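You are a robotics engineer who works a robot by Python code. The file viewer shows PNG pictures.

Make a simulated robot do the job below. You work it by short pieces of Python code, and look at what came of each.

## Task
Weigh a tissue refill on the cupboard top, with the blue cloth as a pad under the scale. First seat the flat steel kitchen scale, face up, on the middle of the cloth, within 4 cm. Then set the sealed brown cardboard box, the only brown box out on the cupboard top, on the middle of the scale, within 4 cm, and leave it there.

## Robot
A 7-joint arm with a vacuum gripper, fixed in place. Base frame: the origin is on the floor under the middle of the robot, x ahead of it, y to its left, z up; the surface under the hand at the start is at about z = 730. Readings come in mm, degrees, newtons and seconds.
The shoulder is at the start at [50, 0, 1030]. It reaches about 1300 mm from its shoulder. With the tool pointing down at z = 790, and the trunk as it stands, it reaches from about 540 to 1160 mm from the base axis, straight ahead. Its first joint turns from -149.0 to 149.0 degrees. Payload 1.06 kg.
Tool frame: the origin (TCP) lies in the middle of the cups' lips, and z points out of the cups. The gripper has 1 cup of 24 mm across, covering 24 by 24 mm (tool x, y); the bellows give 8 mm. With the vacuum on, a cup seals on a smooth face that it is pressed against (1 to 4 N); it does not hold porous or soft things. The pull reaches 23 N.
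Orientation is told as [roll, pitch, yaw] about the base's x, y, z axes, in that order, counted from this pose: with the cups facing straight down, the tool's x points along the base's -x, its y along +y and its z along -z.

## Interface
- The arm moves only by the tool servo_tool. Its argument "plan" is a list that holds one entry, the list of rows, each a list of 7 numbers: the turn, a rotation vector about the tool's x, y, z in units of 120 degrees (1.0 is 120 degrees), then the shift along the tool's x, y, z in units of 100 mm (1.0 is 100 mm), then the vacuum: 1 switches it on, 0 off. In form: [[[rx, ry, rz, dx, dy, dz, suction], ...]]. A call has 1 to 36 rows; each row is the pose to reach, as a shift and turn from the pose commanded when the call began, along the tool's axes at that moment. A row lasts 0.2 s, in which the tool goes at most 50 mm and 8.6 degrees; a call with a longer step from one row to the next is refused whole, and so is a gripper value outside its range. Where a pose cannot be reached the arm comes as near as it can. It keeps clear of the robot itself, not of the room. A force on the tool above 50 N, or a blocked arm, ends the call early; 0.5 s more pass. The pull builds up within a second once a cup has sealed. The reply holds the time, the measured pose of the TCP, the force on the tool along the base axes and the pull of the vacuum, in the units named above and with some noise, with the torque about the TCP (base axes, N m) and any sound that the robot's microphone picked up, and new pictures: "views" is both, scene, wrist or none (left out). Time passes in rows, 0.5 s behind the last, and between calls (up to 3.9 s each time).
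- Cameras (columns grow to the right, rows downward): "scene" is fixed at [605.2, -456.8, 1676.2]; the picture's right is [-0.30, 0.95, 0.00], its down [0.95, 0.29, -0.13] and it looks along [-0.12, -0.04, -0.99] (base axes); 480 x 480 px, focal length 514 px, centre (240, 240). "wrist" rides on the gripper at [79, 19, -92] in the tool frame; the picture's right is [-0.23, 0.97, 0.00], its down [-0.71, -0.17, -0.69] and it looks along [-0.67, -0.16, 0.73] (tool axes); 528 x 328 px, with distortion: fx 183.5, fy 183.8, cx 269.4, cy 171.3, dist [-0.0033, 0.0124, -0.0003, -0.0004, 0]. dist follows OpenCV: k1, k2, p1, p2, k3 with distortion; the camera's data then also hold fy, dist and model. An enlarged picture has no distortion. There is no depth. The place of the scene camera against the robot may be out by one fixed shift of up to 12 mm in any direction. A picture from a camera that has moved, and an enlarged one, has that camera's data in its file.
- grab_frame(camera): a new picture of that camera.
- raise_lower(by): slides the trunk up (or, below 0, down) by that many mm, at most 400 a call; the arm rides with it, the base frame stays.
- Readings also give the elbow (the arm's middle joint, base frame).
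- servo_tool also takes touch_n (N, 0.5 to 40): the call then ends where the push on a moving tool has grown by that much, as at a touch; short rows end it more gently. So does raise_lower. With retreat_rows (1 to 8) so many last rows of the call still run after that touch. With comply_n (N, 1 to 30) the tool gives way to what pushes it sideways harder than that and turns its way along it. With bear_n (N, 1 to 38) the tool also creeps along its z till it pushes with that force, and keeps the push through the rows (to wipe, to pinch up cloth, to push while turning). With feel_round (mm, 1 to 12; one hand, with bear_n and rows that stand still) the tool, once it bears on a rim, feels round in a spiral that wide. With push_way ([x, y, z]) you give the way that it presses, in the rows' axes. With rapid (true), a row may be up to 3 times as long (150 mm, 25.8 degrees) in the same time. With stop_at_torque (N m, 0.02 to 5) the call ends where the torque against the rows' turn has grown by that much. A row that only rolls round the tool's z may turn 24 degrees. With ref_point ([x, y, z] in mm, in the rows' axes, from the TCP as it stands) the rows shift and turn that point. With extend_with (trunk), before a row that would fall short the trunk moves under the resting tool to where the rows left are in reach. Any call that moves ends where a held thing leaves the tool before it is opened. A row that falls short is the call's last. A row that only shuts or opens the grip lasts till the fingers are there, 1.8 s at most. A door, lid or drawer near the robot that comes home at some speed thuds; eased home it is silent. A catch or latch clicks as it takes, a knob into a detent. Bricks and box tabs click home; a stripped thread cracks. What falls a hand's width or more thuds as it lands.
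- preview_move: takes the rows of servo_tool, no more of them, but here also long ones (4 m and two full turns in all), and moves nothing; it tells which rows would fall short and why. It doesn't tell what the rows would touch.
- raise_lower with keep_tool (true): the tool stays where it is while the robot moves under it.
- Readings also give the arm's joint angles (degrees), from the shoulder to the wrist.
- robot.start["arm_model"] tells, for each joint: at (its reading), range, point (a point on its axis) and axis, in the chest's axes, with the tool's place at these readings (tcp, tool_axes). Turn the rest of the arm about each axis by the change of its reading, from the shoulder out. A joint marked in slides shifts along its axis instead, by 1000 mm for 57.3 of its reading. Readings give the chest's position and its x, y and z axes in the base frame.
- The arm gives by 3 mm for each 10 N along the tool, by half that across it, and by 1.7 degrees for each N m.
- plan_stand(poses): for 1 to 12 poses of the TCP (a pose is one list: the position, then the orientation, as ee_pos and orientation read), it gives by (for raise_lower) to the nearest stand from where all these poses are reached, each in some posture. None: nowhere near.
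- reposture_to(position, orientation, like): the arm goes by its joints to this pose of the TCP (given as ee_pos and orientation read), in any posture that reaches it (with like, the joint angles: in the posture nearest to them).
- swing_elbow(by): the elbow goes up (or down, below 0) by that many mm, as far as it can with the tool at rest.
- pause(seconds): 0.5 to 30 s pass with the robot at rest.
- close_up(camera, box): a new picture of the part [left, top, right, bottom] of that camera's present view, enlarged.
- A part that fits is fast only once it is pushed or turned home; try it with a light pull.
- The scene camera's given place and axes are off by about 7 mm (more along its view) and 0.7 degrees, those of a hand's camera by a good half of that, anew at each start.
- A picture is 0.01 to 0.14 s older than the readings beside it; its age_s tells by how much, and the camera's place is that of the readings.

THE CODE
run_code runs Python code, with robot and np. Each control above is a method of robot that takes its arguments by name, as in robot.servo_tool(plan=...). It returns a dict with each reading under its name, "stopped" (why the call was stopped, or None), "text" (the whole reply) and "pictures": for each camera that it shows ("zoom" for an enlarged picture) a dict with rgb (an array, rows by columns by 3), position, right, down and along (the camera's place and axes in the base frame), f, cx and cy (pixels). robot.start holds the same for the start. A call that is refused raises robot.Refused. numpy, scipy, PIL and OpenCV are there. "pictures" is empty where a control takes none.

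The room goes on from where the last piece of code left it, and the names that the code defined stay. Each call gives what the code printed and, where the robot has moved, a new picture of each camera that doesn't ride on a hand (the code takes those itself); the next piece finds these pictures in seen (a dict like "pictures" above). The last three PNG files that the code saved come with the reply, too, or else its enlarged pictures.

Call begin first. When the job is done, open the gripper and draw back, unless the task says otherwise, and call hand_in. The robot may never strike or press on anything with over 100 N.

Request:
begin()

```text
The code runs in /workdir/runs/start0.
time: 0.0
ee_pos: [464.8, -408.9, 1062.8]
orientation: [0.0, 0.1, 0.0]
force: [-0.4, -0.1, 0.0]
ft_torque: [0.01, 0.03, 0.0]
pull: 0.0
joint angles: [44.5, 111.1, 4.1, 4.2, 0.0, -111.1, -44.5]
elbow: [399.7, -344.9, 1219.3]
trunk travel left (down, up): [-525.0, 185.0]
chest position: [1.3, -0.1, 1029.5]
chest axes: [[1.0, 0.0004, 0.0], [-0.0004, 1.0, 0.0], [0.0, 0.0, 1.0]]
at 0 s; pictures: scene
```

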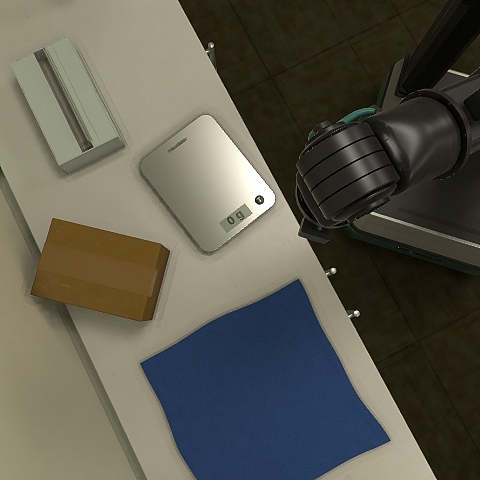

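```python
import json
print(robot.start.keys())
print(robot.start['text'])
print(robot.start['arm_model'])
for k,p in robot.start['pictures'].items():
    print(k,{a:b for a,b in p.items() if a!='rgb'})
from PIL import Image
def save(p,name,scale=1):
    im=Image.fromarray(np.asarray(p['rgb']).astype(np.uint8))
    if scale!=1: im=im.resize((int(im.width*scale),int(im.height*scale)),Image.LANCZOS)
    im.save(name)
s=robot.grab_frame(camera='scene')['pictures']['scene']
w=robot.grab_frame(camera='wrist')['pictures']['wrist']
save(s,'s.png',2);save(w,'w.png',2)
print({a:b for a,b in w.items() if a!='rgb'})
```

```text
dict_keys(['stopped', 'text', 'time', 'ee_pos', 'orientation', 'force', 'ft_torque', 'pull', 'joint angles', 'elbow', 'trunk travel left (down, up)', 'chest position', 'chest axes', 'pictures', 'arm_model'])
time: 0.0
ee_pos: [464.8, -408.9, 1062.8]
orientation: [0.0, 0.1, 0.0]
force: [-0.4, -0.1, 0.0]
ft_torque: [0.01, 0.03, 0.0]
pull: 0.0
joint angles: [44.5, 111.1, 4.1, 4.2, 0.0, -111.1, -44.5]
elbow: [399.7, -344.9, 1219.3]
trunk travel left (down, up): [-525.0, 185.0]
chest position: [1.3, -0.1, 1029.5]
chest axes: [[1.0, 0.0004, 0.0], [-0.0004, 1.0, 0.0], [0.0, 0.0, 1.0]]
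{'at': [44.52, 111.15, 4.11, 4.2, 0.0, -111.15, -44.54], 'range': [[-147.0, 147.0], [38.0, 138.0], [0.0, 18.0], [0.0, 18.0], [-164.0, 164.0], [-115.0, 115.0], [-172.0, 172.0]], 'point': [[50.0, 0.0, -129.9], [50.0, 0.0, 0.1], [337.1, -282.3, 155.8], [399.1, -343.2, 189.5], [399.1, -343.2, 189.5], [465.6, -408.6, 225.6], [465.6, -408.6, 160.6]], 'axis': [[0.0, 0.0, -1.0], [-0.7011, -0.713, 0.0], [0.665, -0.6539, 0.3608], [0.665, -0.6539, 0.3608], [0.665, -0.6539, 0.3608], [-0.7012, -0.713, 0.0001], [0.0, -0.0001, -1.0]], 'slides': [False, False, True, True, False, False, False], 'tcp': [465.6, -408.7, 32.6], 'tool_axes': [[-1.0, -0.0003, 0.0], [-0.0003, 1.0, -0.0001], [0.0, -0.0001, -1.0]]}
scene {'position': array([ 605.2, -456.8, 1676.2]), 'right': array([-0.2973,  0.9548,  0.    ]), 'down': array([ 0.9471,  0.2949, -0.1267]), 'along': array([-0.121 , -0.0377, -0.9919]), 'f': 513.7, 'cx': 240.0, 'cy': 240.0, 'age_s': 0.067}
wrist {'position': array([ 385.8, -389.5, 1155.6]), 'right': array([0.2345, 0.9721, 0.0012]), 'down': array([ 0.7074, -0.1715,  0.6856]), 'along': array([ 0.6667, -0.1598, -0.7279]), 'f': 183.5, 'cx': 269.4, 'cy': 171.3, 'fy': 183.8, 'dist': array([-0.0033,  0.0124, -0.0003, -0.0004,  0.    ]), 'model': 'radial', 'age_s': 0.031}
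{'position': array([ 385.8, -389.5, 1155.6]), 'right': array([0.2345, 0.9721, 0.0012]), 'down': array([ 0.7074, -0.1715,  0.6856]), 'along': array([ 0.6667, -0.1598, -0.7279]), 'f': 183.5, 'cx': 269.4, 'cy': 171.3, 'fy': 183.8, 'dist': array([-0.0033,  0.0124, -0.0003, -0.0004,  0.    ]), 'model': 'radial', 'age_s': 0.031}
at 0 s; pictures: s.png, w.png
```

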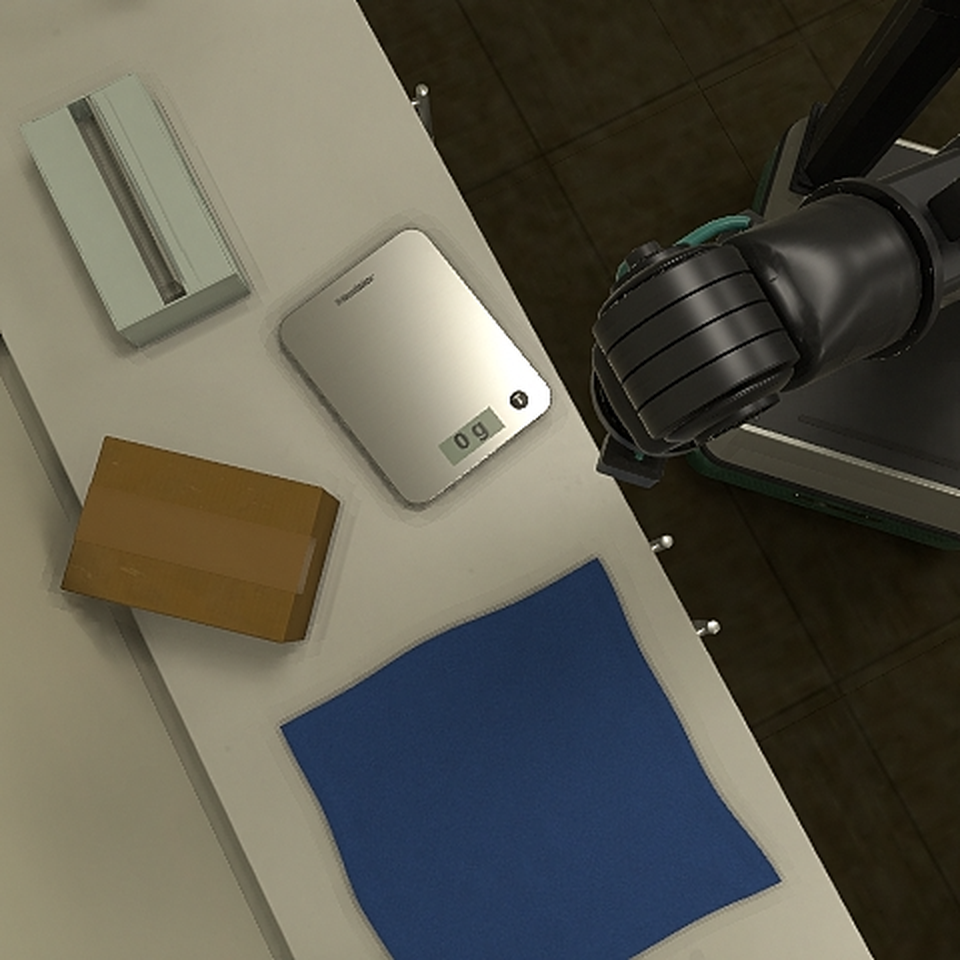

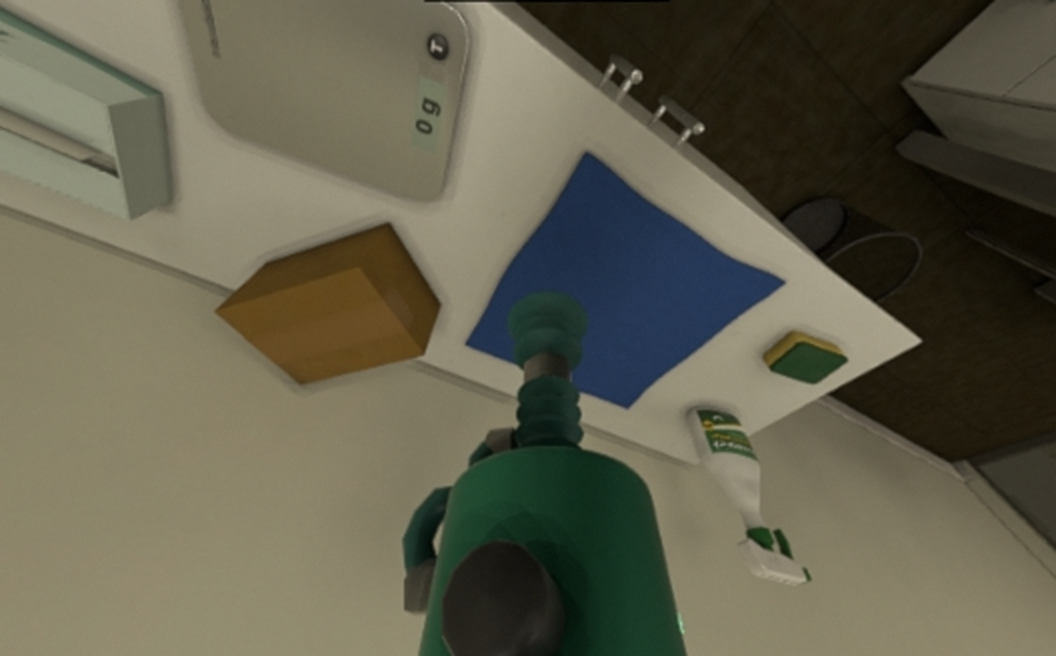

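```python
import cv2
from scipy.spatial.transform import Rotation as Rot
def ray(p,u,v):
    fy=p.get('fy',p['f'])
    if 'dist' in p and p['dist'] is not None:
        K=np.array([[p['f'],0,p['cx']],[0,fy,p['cy']],[0,0,1.]])
        x,y=cv2.undistortPoints(np.array([[[u,v]]],float),K,np.array(p['dist'],float)).ravel()
    else:
        x,y=(u-p['cx'])/p['f'],(v-p['cy'])/fy
    d=np.array(p['along'])+x*np.array(p['right'])+y*np.array(p['down'])
    return np.array(p['position'],float),d/np.linalg.norm(d)
def at_z(p,u,v,z):
    o,d=ray(p,u,v); return o+d*(z-o[2])/d[2]
def proj(p,X):
    X=np.array(X,float)-p['position']
    c=np.array([X@p['right'],X@p['down'],X@p['along']])
    fy=p.get('fy',p['f'])
    K=np.array([[p['f'],0,p['cx']],[0,fy,p['cy']],[0,0,1.]])
    return cv2.projectPoints(c[None],np.zeros(3),np.zeros(3),K,np.array(p.get('dist',np.zeros(5)),float))[0].ravel()
def tri(obs):
    A=np.zeros((3,3));b=np.zeros(3)
    for p,u,v in obs:
        o,d=ray(p,u,v);M=np.eye(3)-np.outer(d,d);A+=M;b+=M@o
    X=np.linalg.solve(A,b)
    return X,[np.round(proj(p,X)-[u,v],1) for p,u,v in obs]
s0,w0=s,w
zs=robot.close_up(camera='scene',box=[125,100,290,265])['pictures']['zoom']
zb=robot.close_up(camera='scene',box=[20,190,185,355])['pictures']['zoom']
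print({a:b for a,b in zs.items() if a!='rgb'},zs['rgb'].shape)
save(zs,'zs.png',2);save(zb,'zb.png',2)
for n,(a,b) in dict(cl1=((598,558),(588,152)),cl2=((280,725),(466,344)),cl3=((781,881),(786,283)),T=((519,400),(437,47)),boxtop=((285,641),(424,354)),boxtop2=((322,487),(360,268)),boxtop3=((106,436),(216,312)),boxtop4=((62,588),(301,384)),boxbot=((340,498),(389,223))).items():
    print(n,tri([(s0,a[0]/2,a[1]/2),(w0,b[0]/2,b[1]/2)]))
```

```text
{'position': array([ 605.2, -456.8, 1676.2]), 'right': array([-0.2973,  0.9548,  0.    ]), 'down': array([ 0.9471,  0.2949, -0.1267]), 'along': array([-0.121 , -0.0377, -0.9919]), 'f': 1494.5, 'cx': 334.5, 'cy': 407.3, 'age_s': 0.067} (480, 480, 3)
cl1 (array([ 524.32925136, -364.87685263,  702.94845357]), [array([0.1, 0. ]), array([-0.1,  0. ])])
cl2 (array([ 756.81397071, -599.75782534,  723.51773027]), [array([-0.1, -0.1]), array([0.1, 0. ])])
cl3 (array([ 751.24875994, -126.05587287,  725.10405316]), [array([ 2.7, -0. ]), array([-1.9,  0.6])])
T (array([ 401.3192583 , -484.43182544,  720.87712119]), [array([-1.4, -2.3]), array([2.8, 1.6])])
boxtop (array([ 673.834171  , -604.82577061,  826.39430984]), [array([-1.4, -1.6]), array([1.4, 0.2])])
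boxtop2 (array([ 544.04502376, -615.77920404,  823.81663704]), [array([-0.9, -1.6]), array([1.6, 0.5])])
boxtop3 (array([ 556.3165542 , -801.15092798,  828.30615383]), [array([-0.7, -2.1]), array([2.1, 0.6])])
boxtop4 (array([ 686.83830221, -792.91837368,  827.77309388]), [array([-1. , -1.9]), array([1.5, 0.2])])
boxbot (array([ 542.26475595, -614.69044403,  723.46692405]), [array([-0.8, -1.2]), array([1.1, 0.4])])
at 0 s; pictures: zs.png, zb.png
```

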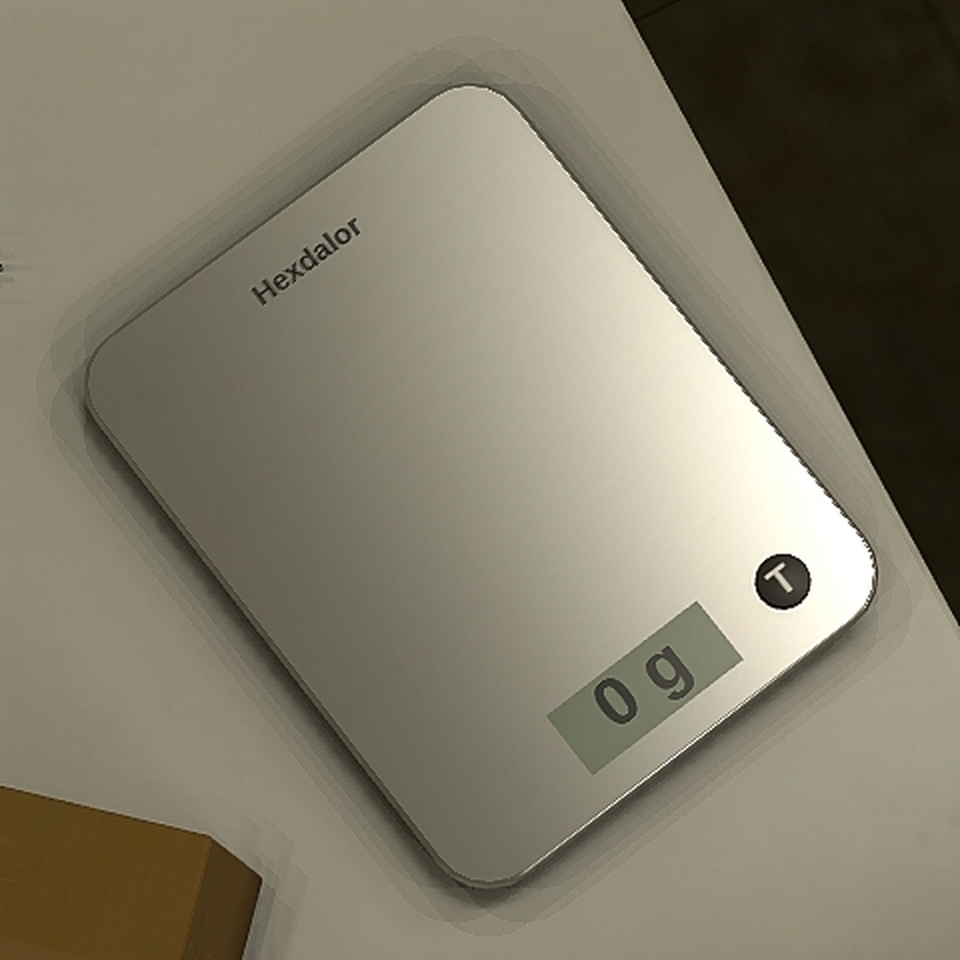

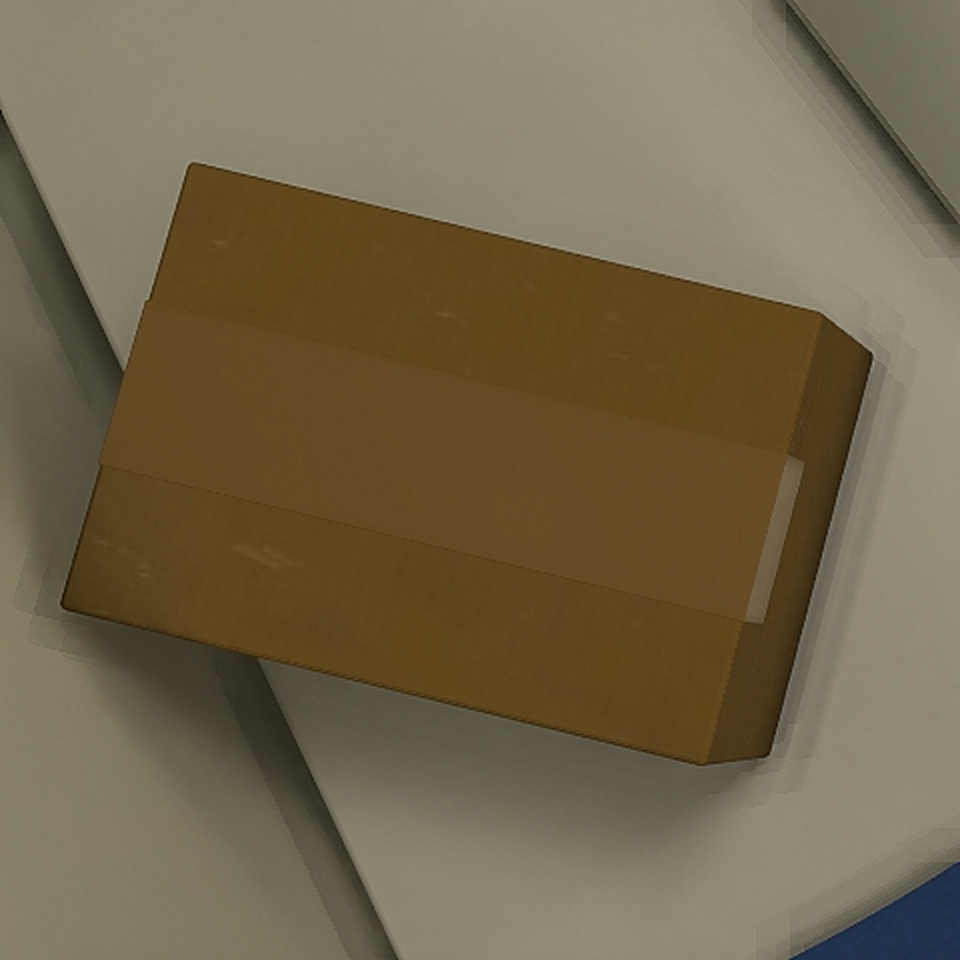

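```python
np.set_printoptions(precision=1,suppress=True)
def line(a,b): 
    return np.cross([*a,1],[*b,1])
def isect(l,m):
    x=np.cross(l,m);return x[:2]/x[2]
L=[line((110,335),(440,95)),line((515,105),(865,545)),line((860,615),(520,875)),line((450,868),(95,412))]
cs=[isect(L[i],L[(i+1)%4])/2 for i in range(4)]
for z in (735,745,755):
    C=np.array([at_z(zs,*c,z) for c in cs]);print(z,C.mean(0),[np.linalg.norm(C[i]-C[(i+1)%4]).round(1) for i in range(4)])
print(C)
B=np.array([at_z(zb,u/2,v/2,830) for u,v in [(192,162),(820,313),(706,765),(62,606)]]);print(B,B.mean(0))
print('cloth scene',[at_z(s0,u/2,v/2,731) for u,v in [(598,558),(280,725),(781,881)]])
print('cloth wrist',[at_z(w0,u/2,v/2,731) for u,v in [(588,152),(466,344),(786,283),(629,407)]])
print('table edge',[at_z(s0,u/2,v/2,730) for u,v in [(358,0),(873,958),(0,335),(292,958)]])
print('bottle',at_z(w0,712/2,415/2,730), 'sponge',at_z(w0,805/2,355/2,745))
print(robot.plan_stand(poses=[[425,-580,745,0,0,0],[425,-580,900,0,0,0],[615,-704,830,0,0,0],[615,-704,950,0,0,0],[750,-360,745,0,0,0],[750,-360,950,0,0,0]]))
```

```text
735 [ 404.  -583.4  735. ] [np.float64(220.2), np.float64(168.4), np.float64(221.3), np.float64(170.0)]
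745 [ 406.1 -582.1  745. ] [np.float64(217.8), np.float64(166.6), np.float64(219.0), np.float64(168.2)]
755 [ 408.3 -580.7  755. ] [np.float64(215.5), np.float64(164.8), np.float64(216.6), np.float64(166.4)]
[[ 278.7 -621.2  755. ]
 [ 402.5 -444.8  755. ]
 [ 537.5 -539.3  755. ]
 [ 414.4 -717.6  755. ]]
[[ 559.2 -798.2  830. ]
 [ 547.  -612.3  830. ]
 [ 677.3 -602.5  830. ]
 [ 689.3 -789.9  830. ]] [ 618.2 -700.7  830. ]
cloth scene [array([ 526.6, -367.8,  731. ]), array([ 755.7, -598.5,  731. ]), array([ 751.8, -132.6,  731. ])]
cloth wrist [array([ 515.8, -366.2,  731. ]), array([ 750.3, -596.2,  731. ]), array([ 745.6, -124.8,  731. ]), array([ 978.8, -355.1,  731. ])]
table edge [array([  69.4, -749.8,  730. ]), array([790.6, -38.3, 730. ]), array([ 492.7, -967.2,  730. ]), array([ 942. , -524.5,  730. ])]
bottle [1044.8 -198.7  730. ] sponge [887.9 -75.1 745. ]
{'stopped': None, 'text': 'by: 0.0', 'by': 0.0, 'pictures': {}}
at 0 s; pictures: scene
```

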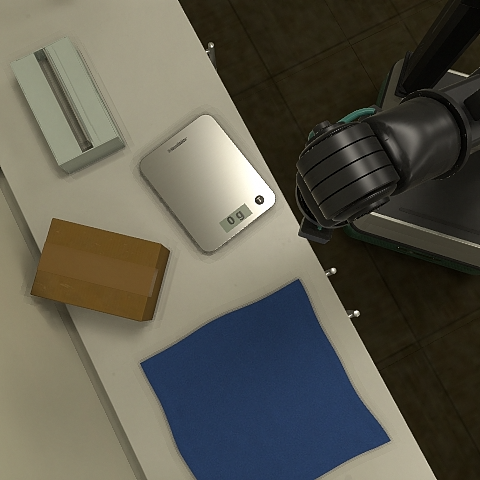

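```python
R0=np.diag([-1.,1,-1])
def Rof(o): return Rot.from_euler('xyz',o,degrees=True).as_matrix()@R0
last=dict(robot.start)
def show(r):
    print('t',r['time'],'pos',r['ee_pos'],'ori',r['orientation'],'F',r['force'],'T',r['ft_torque'],'pull',r['pull'],'stop',r['stopped'])
    print('   joints',r['joint angles'],'elbow',r['elbow'])
    for l in r['text'].split('\n'):
        if not any(l.startswith(k) for k in ['time','ee_pos','orientation','force:','ft_torque','pull','joint angles','elbow','trunk travel','chest']): print('   >',l)
def rows_to(pos,ori,vac,step=25,astep=5,smooth=True,n=None):
    p0=np.array(last['ee_pos'],float);Ra=Rof(last['orientation'])
    d=Ra.T@(np.array(pos,float)-p0)
    rv=np.zeros(3) if ori is None else Rot.from_matrix(Ra.T@Rof(ori)).as_rotvec(degrees=True)
    k=1.57 if smooth else 1
    if n is None: n=int(max(1,np.ceil(k*np.linalg.norm(d)/step),np.ceil(k*np.linalg.norm(rv)/astep)))
    n=min(n,36)
    t=np.arange(1,n+1)/n
    if smooth: t=(1-np.cos(np.pi*t))/2
    return [[*(rv*a/120),*(d*a/100),vac] for a in t]
def go(pos,ori,vac,step=25,astep=5,smooth=True,n=None,**kw):
    global last
    rows=rows_to(pos,ori,vac,step,astep,smooth,n)
    r=robot.servo_tool(plan=[[list(map(float,x)) for x in rows]],**kw);last=r;show(r);return r
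def still(vac,n=3,**kw):
    global last
    r=robot.servo_tool(plan=[[[0,0,0,0,0,0,vac]]*n],**kw);last=r;show(r);return r
def wrist(name=None):
    p=robot.grab_frame(camera='wrist')['pictures']['wrist']
    if name: save(p,name,2)
    return p
print(robot.preview_move(plan=[[list(map(float,x)) for x in rows_to([406,-582,930],[0,0,0],0)]])['text'])
go([406,-582,930],[0,0,0],0)
w1=wrist('w1.png')
```

```text
every row is in reach
t 3.5 pos [408.2, -581.9, 930.5] ori [0.0, 0.1, 0.1] F [-0.5, 0.7, 0.4] T [-0.02, 0.0, -0.01] pull 0.0 stop None
   joints [58.4, 97.7, 5.9, 6.0, 0.0, -97.7, -58.5] elbow [354.1, -495.7, 1109.6]
   > joints allow a turn about the tool's z of: [230.0, -110.0]
at 4 s; pictures: scene, w1.png
```

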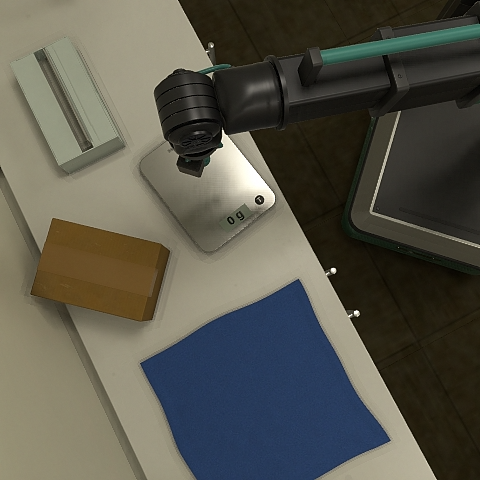

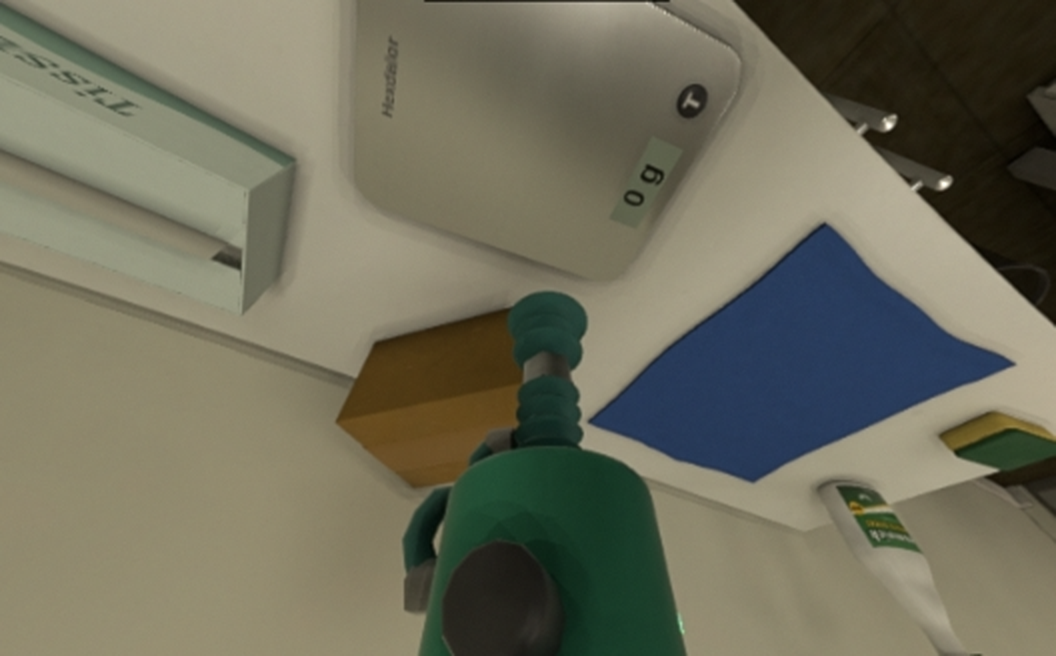

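```python
for n,(a,b) in dict(T=((437,47),(691,101)),cl1=((588,152),(826,223)),cl2=((466,344),(589,422)),cl3=((786,283),(1016,364)),cl4=((629,407),(754,482)),bt=((216,312),(336,422))).items():
    print(n,tri([(w0,a[0]/2,a[1]/2),(w1,b[0]/2,b[1]/2)]))
for z in (740,745,750):
    print(z,'T',at_z(w1,691/2,101/2,z),at_z(w0,437/2,47/2,z),at_z(zs,782/2,581/2,z))
    print('  logo',at_z(w1,390/2,77/2,z),at_z(zs,307/2,260/2,z))
    print('  disp',at_z(w1,647/2,183/2,z),at_z(zs,645/2,688/2,z))
print('cloth wrist',[at_z(w1,u/2,v/2,731) for u,v in [(826,223),(589,422),(1016,364),(754,482)]])
```

```text
T (array([ 396.8, -481. ,  752.9]), [array([ 0. , -0.3]), array([-0.2,  0.4])])
cl1 (array([ 513.2, -366.6,  739.4]), [array([ 0., -0.]), array([-0. ,  0.1])])
cl2 (array([ 744.3, -593.3,  739.3]), [array([-0.2,  0.3]), array([ 0.2, -0.3])])
cl3 (array([ 732.3, -134.3,  746.3]), [array([ 0.1, -0.1]), array([-0.1,  0.2])])
cl4 (array([ 960.4, -357.4,  745.9]), [array([-0.2,  0.4]), array([ 0.3, -0.5])])
bt (array([ 551.3, -799.3,  834.9]), [array([-1. ,  0.5]), array([ 1. , -0.9])])
740 T [ 399.6 -477.   740. ] [ 397.5 -484.1  740. ] [ 408.6 -480.3  740. ]
  logo [ 341.9 -662.7  740. ] [ 353.1 -657.9  740. ]
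  disp [ 446.1 -506.9  740. ] [ 454.6 -511.7  740. ]
745 T [ 398.4 -478.5  745. ] [ 397.4 -483.   745. ] [ 409.6 -480.2  745. ]
  logo [ 341.7 -661.   745. ] [ 354.5 -656.9  745. ]
  disp [ 444.  -507.9  745. ] [ 455.4 -511.4  745. ]
750 T [ 397.1 -480.   750. ] [ 397.2 -481.8  750. ] [ 410.7 -480.1  750. ]
  logo [ 341.4 -659.2  750. ] [ 355.8 -655.8  750. ]
  disp [ 441.9 -508.9  750. ] [ 456.2 -511.1  750. ]
cloth wrist [array([ 518.6, -360.9,  731. ]), array([ 757.9, -595. ,  731. ]), array([ 754. , -110.8,  731. ]), array([ 997.9, -346.8,  731. ])]
at 4 s; pictures: none, as the robot has not moved
```

```python
print(proj(w1,last['ee_pos'])*2)
go([396,-582,930],[0,0,-100],0,astep=7)
w2=wrist('w2.png')
```

```text
[538.1 331.1]
t 8.5 pos [393.5, -582.9, 928.6] ori [0.1, 0.1, -100.0] F [-0.1, 0.9, 0.6] T [-0.02, 0.01, -0.04] pull 0.1 stop None
   joints [59.5, 97.8, 5.8, 5.8, 0.1, -97.8, 40.7] elbow [343.4, -494.7, 1109.0]
   > joints allow a turn about the tool's z of: [130.0, -210.0]
at 8 s; pictures: scene, w2.png
```

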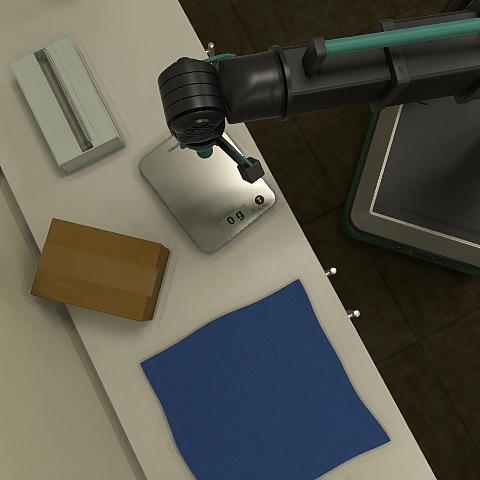

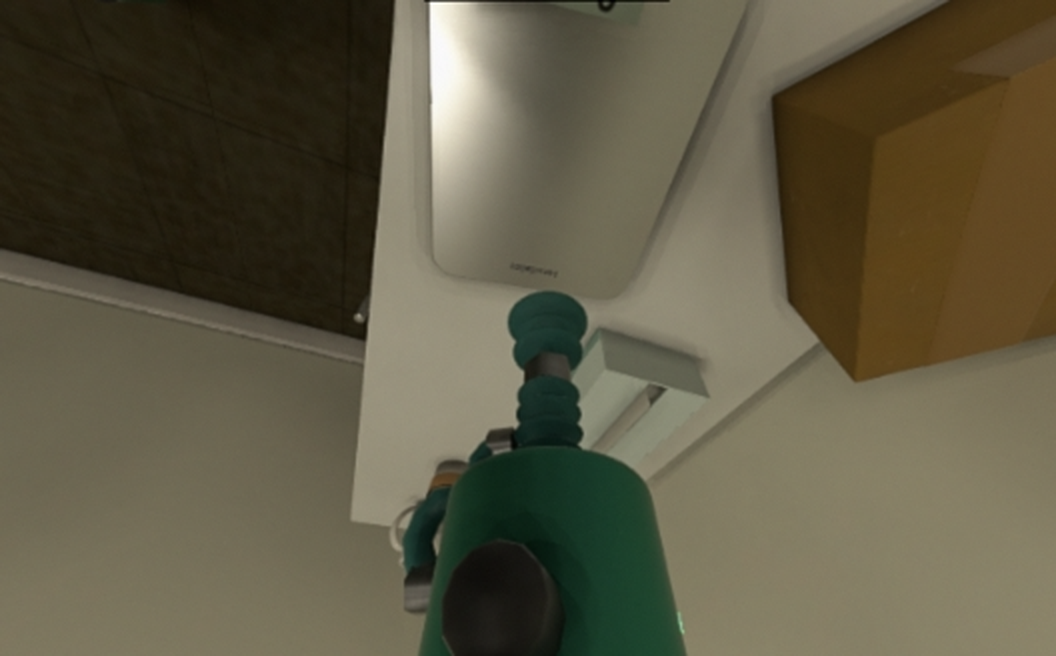

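```python
print('logo',tri([(w1,390/2,77/2),(w2,534/2,270/2)]))
for z in (745,750): print(z,at_z(w2,534/2,270/2,z),at_z(w1,390/2,77/2,z))
print('box top near',tri([(w0,360/2,268/2),(w2,875/2,138/2)]))
print('box top far',tri([(w0,216/2,312/2),(w1,336/2,422/2),(w2,856/2,381/2)]))
print('box bot near',tri([(w0,389/2,223/2),(w2,772/2,96/2)]))
print('box bot far',tri([(w1,375/2,342/2),(w2,789/2,301/2)]))
print('tcp in scene',proj(seen['scene'],last['ee_pos']))
zt=robot.close_up(camera='scene',box=[165,110,245,190])['pictures']['zoom']
print(proj(zt,last['ee_pos']))
save(zt,'zt.png',1)
```

```text
logo (array([ 345.2, -671.9,  726.1]), [array([-1.9,  3.2]), array([-2. , -1.5])])
745 [ 352.3 -665.8  745. ] [ 341.7 -661.   745. ]
750 [ 353.7 -662.9  750. ] [ 341.4 -659.2  750. ]
box top near (array([ 525.5, -593.7,  865.6]), [array([-1.2,  1.8]), array([-4.4, -3.1])])
box top far (array([ 556.7, -803. ,  834. ]), [array([-0.1,  2.4]), array([1.2, 0.7]), array([-6.1, -1. ])])
box bot near (array([ 537.1, -606.8,  748.4]), [array([-0. ,  2.4]), array([-4.7, -0.2])])
box bot far (array([ 569.8, -819.9,  714.4]), [array([-0.9,  1.5]), array([-1.5, -1.4])])
tcp in scene [201.8 144.9]
[220.6 209.1]
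at 8 s; pictures: zt.png
```

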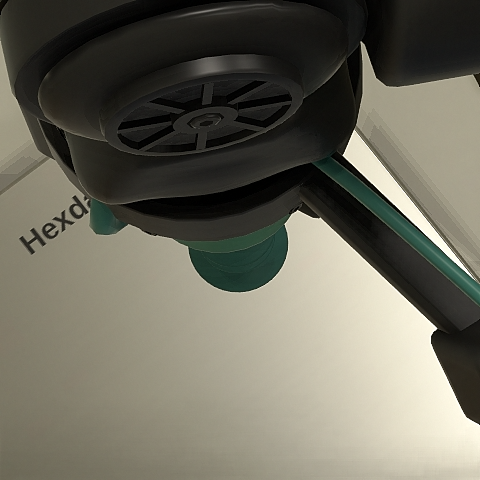

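```python
go([399,-589,900],[0,0,0],0,astep=7)
go([399,-589,780],[0,0,0],0)
w3=wrist('w3.png')
```

```text
t 13.3 pos [399.5, -588.5, 900.2] ori [0.1, -0.3, -0.3] F [-0.4, 1.2, 0.8] T [0.02, 0.02, 0.0] pull 0.1 stop None
   joints [59.3, 95.3, 5.9, 6.0, 0.3, -95.2, -58.9] elbow [346.1, -503.7, 1085.0]
   > joints allow a turn about the tool's z of: [230.0, -110.0]
t 15.2 pos [399.8, -587.2, 780.7] ori [-0.1, 0.1, 0.1] F [-0.1, 0.7, -1.1] T [0.0, -0.03, -0.02] pull 0.1 stop None
   joints [59.2, 85.3, 5.9, 6.0, -0.2, -85.3, -59.4] elbow [350.6, -504.2, 982.2]
   > joints allow a turn about the tool's z of: [230.0, -110.0]
at 15 s; pictures: scene, w3.png
```

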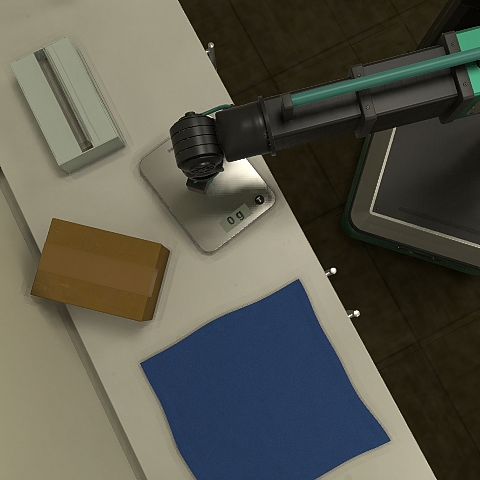

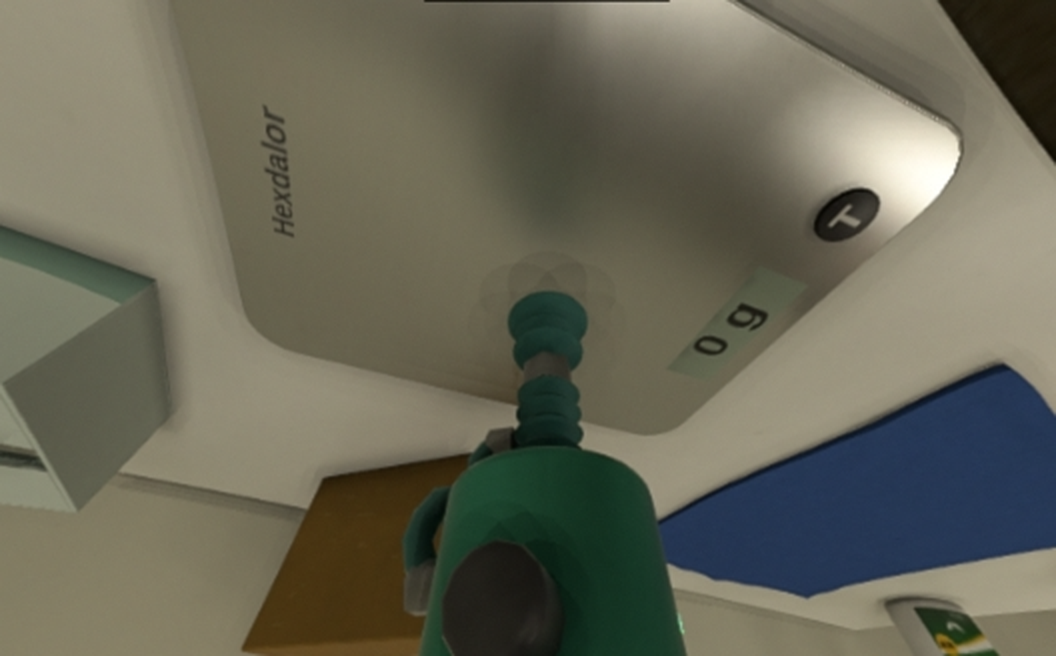

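```python
print('T',tri([(w1,691/2,101/2),(w3,846/2,214/2)]))
print('logo',tri([(w1,390/2,77/2),(w3,280/2,173/2)]))
still(0,4)
go([399.5,-588.5,738],[0,0,0],0,step=2,smooth=False,touch_n=3)
still(0,3)
w4=wrist('w4.png')
```

```text
T (array([ 395.6, -481.9,  756.2]), [array([-0.1,  0.1]), array([ 0.2, -0.1])])
logo (array([ 341.2, -658.1,  753.2]), [array([-0.1, -0. ]), array([0., 0.])])
t 16.1 pos [399.8, -587.2, 781.0] ori [-0.1, 0.1, 0.1] F [0.4, 0.0, -1.0] T [0.0, 0.0, 0.03] pull 0.0 stop None
   joints [59.2, 85.3, 5.9, 6.0, -0.2, -85.3, -59.3] elbow [350.1, -503.7, 983.7]
   > mean force: [-0.04, -0.17, -0.09]
   > joints allow a turn about the tool's z of: [230.0, -110.0]
t 20.7 pos [398.7, -590.5, 744.4] ori [-0.1, 0.1, 0.1] F [1.0, -0.7, 2.2] T [0.01, 0.0, 0.0] pull 0.0 stop stopped in row 20: the force on the tool changed by as much as was asked; the commanded pose now lies on the row's line, as far along as the tool got
   joints [59.3, 82.3, 6.0, 6.1, -0.2, -82.3, -59.4] elbow [352.1, -506.5, 951.6]
   > joints allow a turn about the tool's z of: [230.0, -110.0]
   > stopped in row 20: the force on the tool changed by as much as was asked; the commanded pose now lies on the row's line, as far along as the tool got
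t 21.4 pos [398.7, -590.5, 744.5] ori [-0.1, 0.1, 0.1] F [0.6, 0.0, 2.3] T [-0.02, 0.0, -0.02] pull 0.0 stop None
   joints [59.3, 82.3, 6.0, 6.1, -0.2, -82.3, -59.4] elbow [352.1, -506.5, 951.6]
   > mean force: [0.46, -0.58, 2.43]
   > joints allow a turn about the tool's z of: [230.0, -110.0]
at 21 s; pictures: scene, w4.png
```

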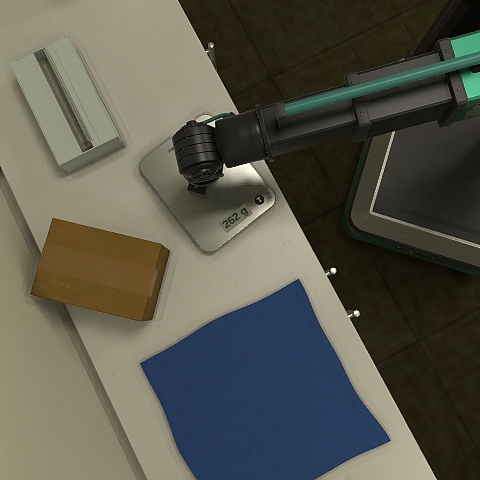

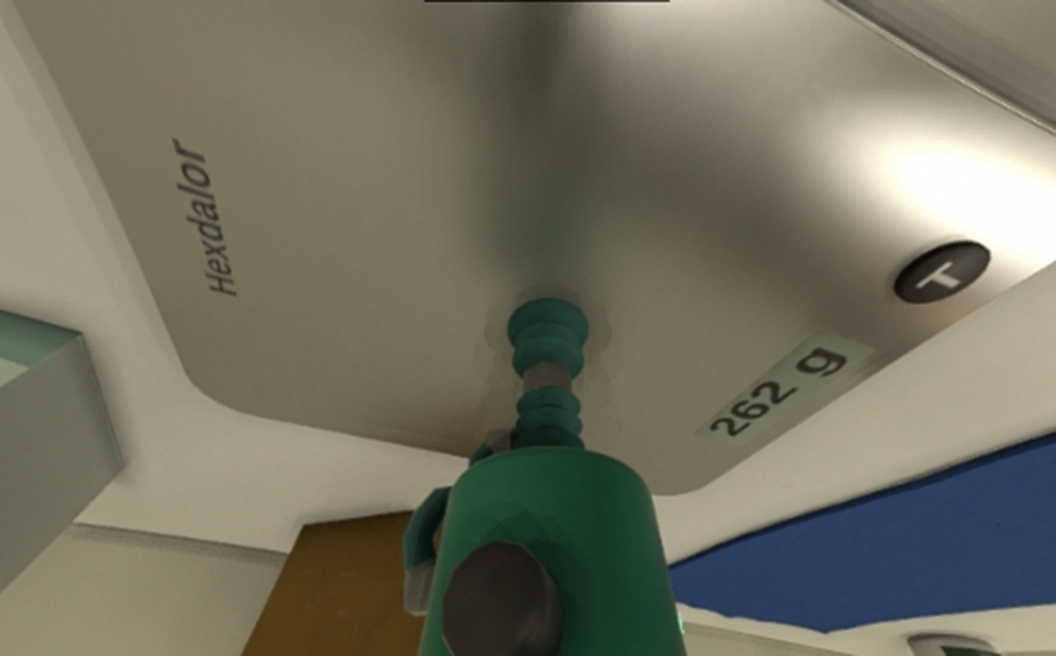

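```python
lg=at_z(w4,207/2,218/2,747.5);dp=at_z(w4,785/2,392/2,747.5);cp=at_z(w4,548/2,328/2,747.5)
print(lg,dp,'centre',lg+(dp-lg)*90.4/176.1,'cup',cp)
r=still(1,7)
if r['pull']>10:
    p=np.array(last['ee_pos'])
    go(p+[0,0,20],None,1,step=3)
    still(1,5)
w5=wrist('w5.png')
```

```text
[ 339.7 -662.7  747.5] [ 448.3 -504.3  747.5] centre [ 395.4 -581.4  747.5] cup [ 395.7 -586.   747.5]
t 23.7 pos [398.2, -589.3, 745.0] ori [-0.1, 0.1, 0.1] F [0.0, -1.0, 1.7] T [-0.02, 0.02, 0.0] pull 22.2 stop None
   joints [59.3, 82.4, 6.0, 6.1, -0.2, -82.4, -59.4] elbow [352.1, -506.5, 951.6]
   > mean force: [0.33, -0.18, 1.97]
   > joints allow a turn about the tool's z of: [230.0, -110.0]
t 26.1 pos [400.4, -591.4, 764.6] ori [-0.1, 0.1, 0.1] F [0.4, 0.6, -4.1] T [0.01, -0.03, -0.02] pull 23.8 stop None
   joints [59.3, 83.9, 6.0, 6.0, -0.2, -83.9, -59.5] elbow [348.6, -502.9, 967.8]
   > joints allow a turn about the tool's z of: [230.0, -110.0]
t 27.2 pos [400.4, -591.4, 764.5] ori [-0.1, 0.1, 0.1] F [0.6, 0.4, -4.4] T [-0.02, 0.0, 0.03] pull 23.1 stop None
   joints [59.3, 83.9, 6.0, 6.0, -0.2, -83.9, -59.5] elbow [348.6, -502.9, 967.8]
   > mean force: [0.07, -0.09, -4.54]
   > joints allow a turn about the tool's z of: [230.0, -110.0]
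at 27 s; pictures: scene, w5.png
```

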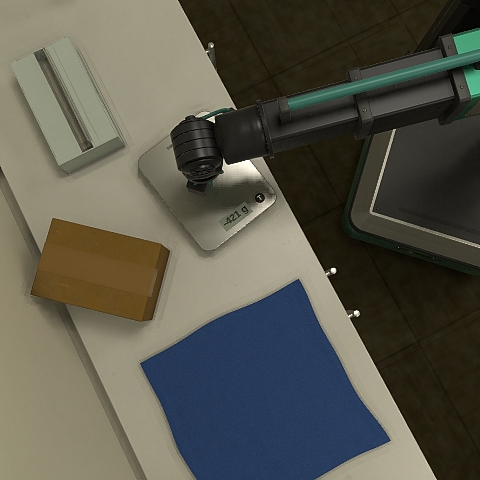

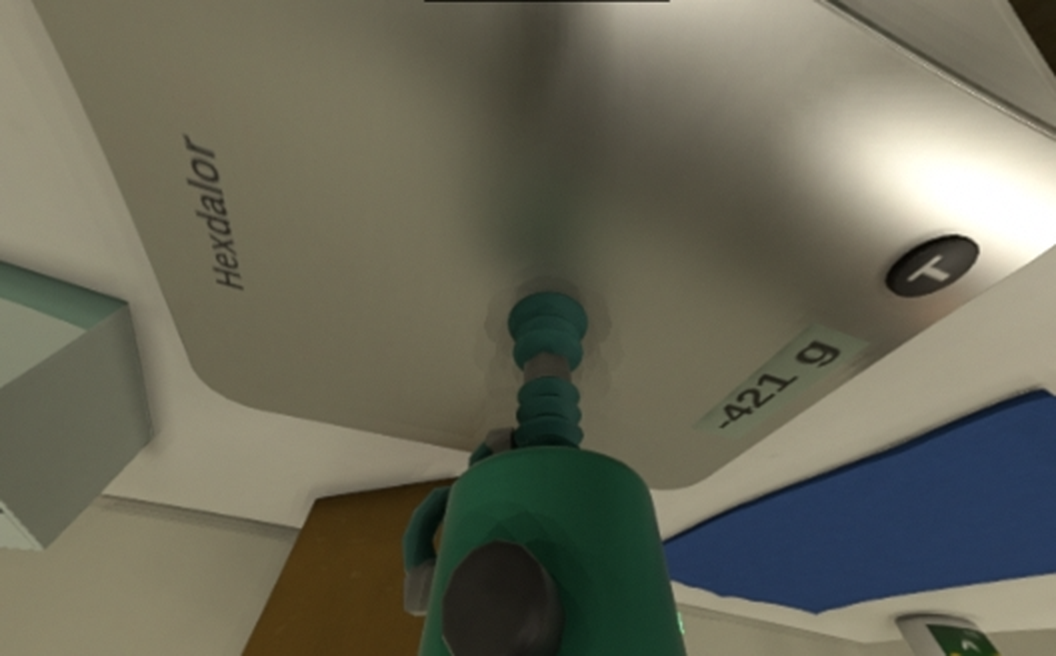

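```python
go([398,-588,885],[0,0,0],1,step=14)
assert last['pull']>15
print(robot.preview_move(plan=[[list(map(float,x)) for x in rows_to([747.5,-372,885],[0,0,-10],1,step=20)]])['text'])
go([747.5,-372,885],[0,0,-10],1,step=20)
assert last['pull']>15
go([747.5,-372,785],[0,0,-10],1,step=12)
w6=wrist('w6.png')
```

```text
t 30.3 pos [396.6, -586.2, 885.0] ori [-0.1, 0.1, 0.1] F [-0.9, 0.0, -4.7] T [0.01, 0.0, -0.03] pull 23.2 stop None
   joints [59.4, 94.1, 5.8, 5.8, -0.2, -94.1, -59.5] elbow [346.7, -501.7, 1069.8]
   > joints allow a turn about the tool's z of: [230.0, -110.0]
every row is in reach
t 37.2 pos [748.6, -373.5, 884.8] ori [-0.1, 0.0, -10.2] F [0.6, -0.3, -5.0] T [0.03, 0.01, 0.01] pull 22.8 stop None
   joints [28.1, 93.5, 8.9, 9.0, 0.0, -93.5, -17.9] elbow [659.9, -326.4, 1071.6]
   > joints allow a turn about the tool's z of: [190.0, -150.0]
t 40.5 pos [747.3, -370.5, 785.0] ori [-0.1, 0.0, -10.2] F [-0.2, 0.8, -3.6] T [-0.01, 0.01, 0.0] pull 23.6 stop None
   joints [28.0, 86.3, 8.9, 8.9, 0.0, -86.3, -17.9] elbow [659.2, -325.1, 986.7]
   > joints allow a turn about the tool's z of: [190.0, -150.0]
at 40 s; pictures: scene, w6.png
```

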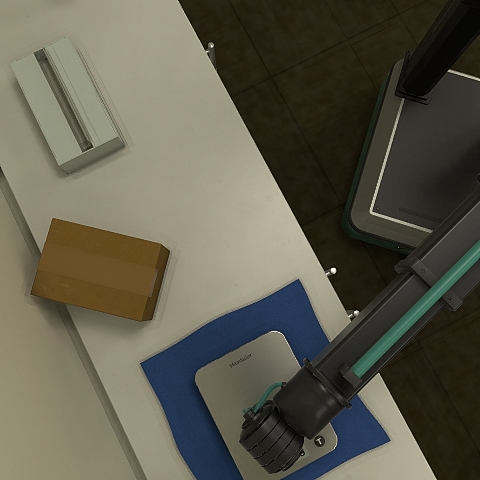

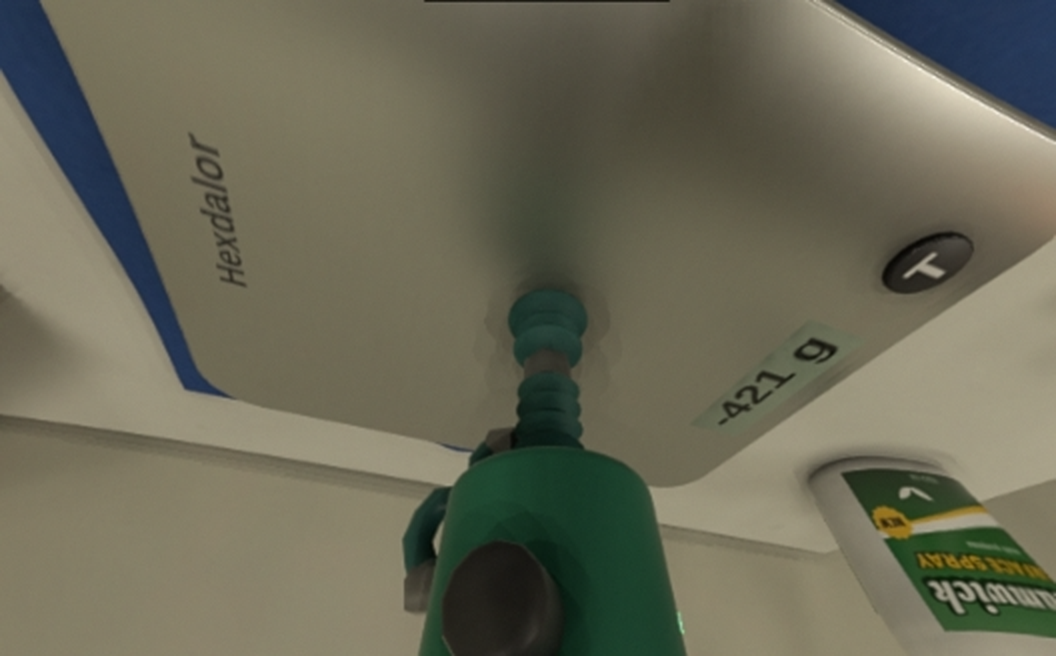

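```python
zc=robot.close_up(camera='scene',box=[130,210,400,480])['pictures']['zoom'];save(zc,'zc.png',2)
sc=seen['scene']
lg=at_z(sc,241,361,784);T=at_z(sc,320,441,784)
print(lg,T)
def scale_pose(lg,T):
    # local coordinates: logo (-90.4,0.7), T (84.9,55.4)  (along, left of along)
    a=np.array([-90.4,-0.7]);b=np.array([84.9,55.4])
    th=np.arctan2(*(T-lg)[1::-1])-np.arctan2(*(b-a)[::-1])
    R=np.array([[np.cos(th),-np.sin(th)],[np.sin(th),np.cos(th)]])
    return (lg[:2]+T[:2])/2-R@(a+b)/2,np.degrees(th),np.linalg.norm((T-lg)[:2])/np.linalg.norm(b-a)
print(scale_pose(lg,T),'cloth (scene coords) 753.7,-365.5')
```

```text
[ 693.8 -427.4  784. ] [ 779.3 -262.9  784. ]
(array([ 757.8, -362.6]), np.float64(44.799487000637036), np.float64(1.0076381525624258)) cloth (scene coords) 753.7,-365.5
at 40 s; pictures: zc.png
```

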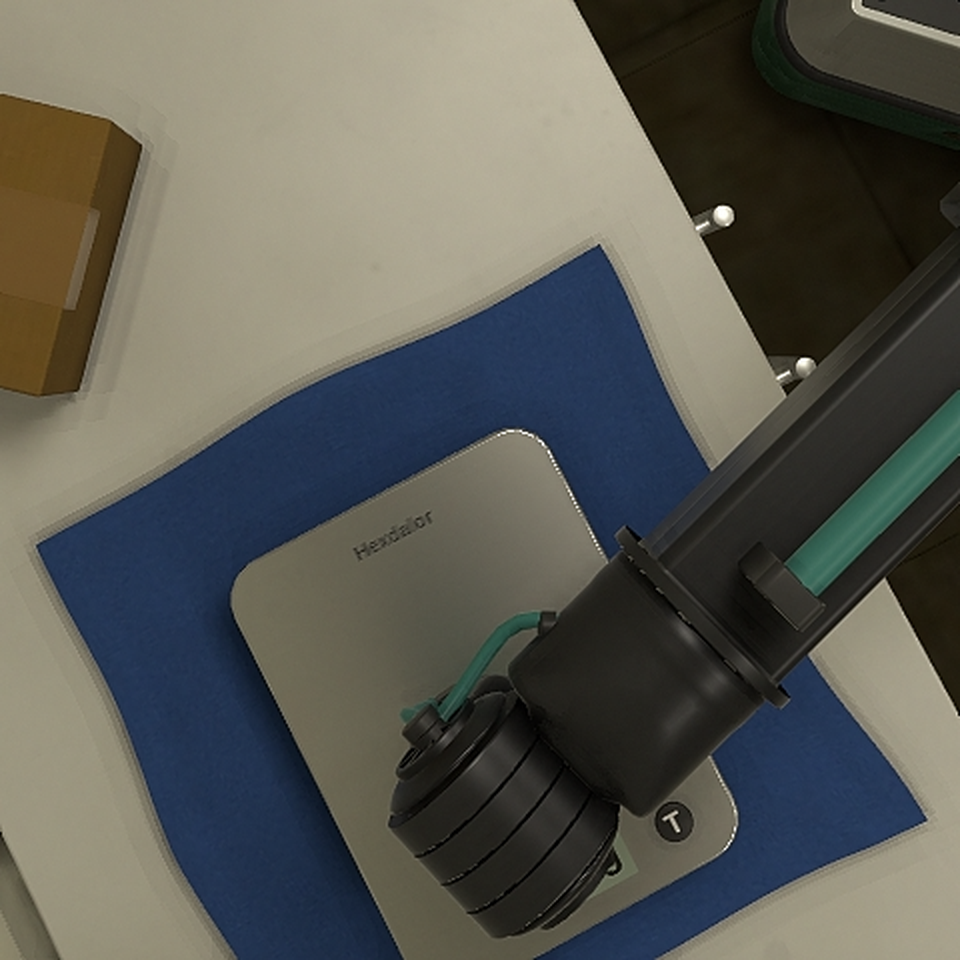

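```python
go([745,-373.5,765],[0,0,-10],1,step=5)
go([745,-373.5,741],[0,0,-10],1,step=1.5,smooth=False,touch_n=5.5)
still(1,4)
```

```text
t 42.2 pos [744.8, -373.4, 766.8] ori [0.1, 0.0, -9.7] F [-0.3, 0.2, -5.3] T [-0.02, 0.01, 0.0] pull 22.6 stop None
   joints [28.3, 84.9, 8.9, 9.0, 0.0, -84.9, -18.6] elbow [656.5, -328.6, 968.8]
   > joints allow a turn about the tool's z of: [190.0, -150.0]
t 45.1 pos [744.7, -373.3, 751.5] ori [0.1, 0.0, -9.7] F [-0.6, -0.1, -1.1] T [0.02, 0.0, 0.01] pull 22.6 stop stopped in row 12: the force on the tool changed by as much as was asked; the commanded pose now lies on the row's line, as far along as the tool got
   joints [28.3, 83.9, 8.9, 9.0, 0.0, -84.0, -18.6] elbow [656.1, -327.1, 956.5]
   > joints allow a turn about the tool's z of: [190.0, -150.0]
   > stopped in row 12: the force on the tool changed by as much as was asked; the commanded pose now lies on the row's line, as far along as the tool got
t 46.0 pos [744.7, -373.3, 751.6] ori [0.1, 0.0, -9.7] F [0.5, 0.4, -1.1] T [-0.02, 0.04, -0.02] pull 22.8 stop None
   joints [28.3, 83.9, 8.9, 9.0, 0.0, -84.0, -18.6] elbow [656.1, -327.1, 956.5]
   > mean force: [0.3, -0.06, -1.12]
   > joints allow a turn about the tool's z of: [190.0, -150.0]
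at 46 s; pictures: scene
```

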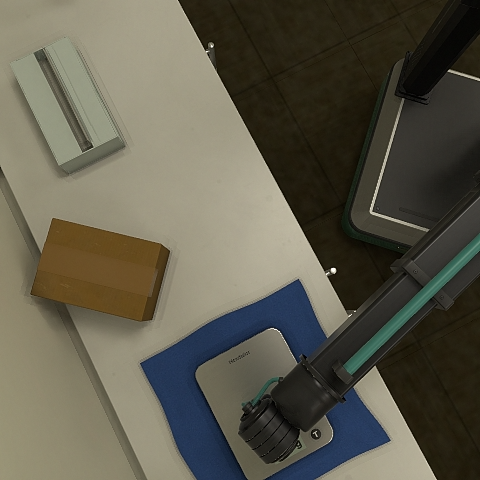

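```python
go(np.array(last['ee_pos'])+[0,0,-2],None,1,n=3,smooth=False)
still(1,3)
still(0,6)
assert last['pull']<2
go(np.array(last['ee_pos'])+[0,0,25],None,0,step=5)
still(0,3)
go([720,-400,1020],[0,0,-10],0,step=30)
w7=wrist('w7.png')
```

```text
t 46.7 pos [744.8, -373.6, 751.1] ori [0.2, 0.0, -9.7] F [0.3, 0.5, 0.4] T [-0.01, 0.06, 0.0] pull 22.6 stop None
   joints [28.3, 83.9, 9.0, 9.0, 0.0, -84.0, -18.6] elbow [655.6, -325.9, 952.7]
   > joints allow a turn about the tool's z of: [190.0, -150.0]
t 47.4 pos [744.8, -372.8, 752.3] ori [0.1, 0.0, -9.7] F [-1.0, 2.8, 1.2] T [-0.03, 0.03, 0.0] pull 23.0 stop None
   joints [28.3, 83.9, 9.0, 9.0, 0.0, -83.9, -18.6] elbow [655.6, -325.9, 952.7]
   > mean force: [-0.26, 1.74, 1.57]
   > joints allow a turn about the tool's z of: [190.0, -150.0]
t 49.3 pos [745.2, -374.9, 750.3] ori [0.1, 0.0, -9.7] F [-0.5, -0.1, 1.5] T [0.0, 0.01, 0.01] pull 0.1 stop None
   joints [28.3, 83.8, 9.0, 9.0, 0.0, -83.8, -18.6] elbow [658.5, -326.2, 953.6]
   > mean force: [-0.02, 0.28, 1.18]
   > joints allow a turn about the tool's z of: [190.0, -150.0]
t 51.1 pos [744.9, -373.7, 774.4] ori [0.1, 0.0, -9.7] F [0.2, 0.1, 0.0] T [-0.04, 0.0, -0.02] pull 0.1 stop None
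   joints [28.3, 85.5, 8.9, 9.0, 0.0, -85.6, -18.6] elbow [658.3, -326.5, 976.3]
   > joints allow a turn about the tool's z of: [190.0, -150.0]
t 51.8 pos [744.9, -373.8, 774.3] ori [0.1, 0.0, -9.7] F [-0.4, 0.3, -0.8] T [-0.01, 0.02, 0.0] pull 0.0 stop None
   joints [28.3, 85.5, 8.9, 9.0, 0.0, -85.6, -18.6] elbow [658.3, -326.5, 976.3]
   > mean force: [0.15, 0.08, -0.19]
   > joints allow a turn about the tool's z of: [190.0, -150.0]
t 54.7 pos [717.8, -400.8, 1022.0] ori [0.0, 0.0, -10.2] F [-1.1, -0.2, -0.4] T [0.02, -0.01, 0.03] pull 0.0 stop None
   joints [30.9, 103.3, 9.2, 9.2, 0.0, -103.3, -20.7] elbow [634.4, -351.0, 1190.3]
   > joints allow a turn about the tool's z of: [190.0, -150.0]
at 55 s; pictures: scene, w7.png
```

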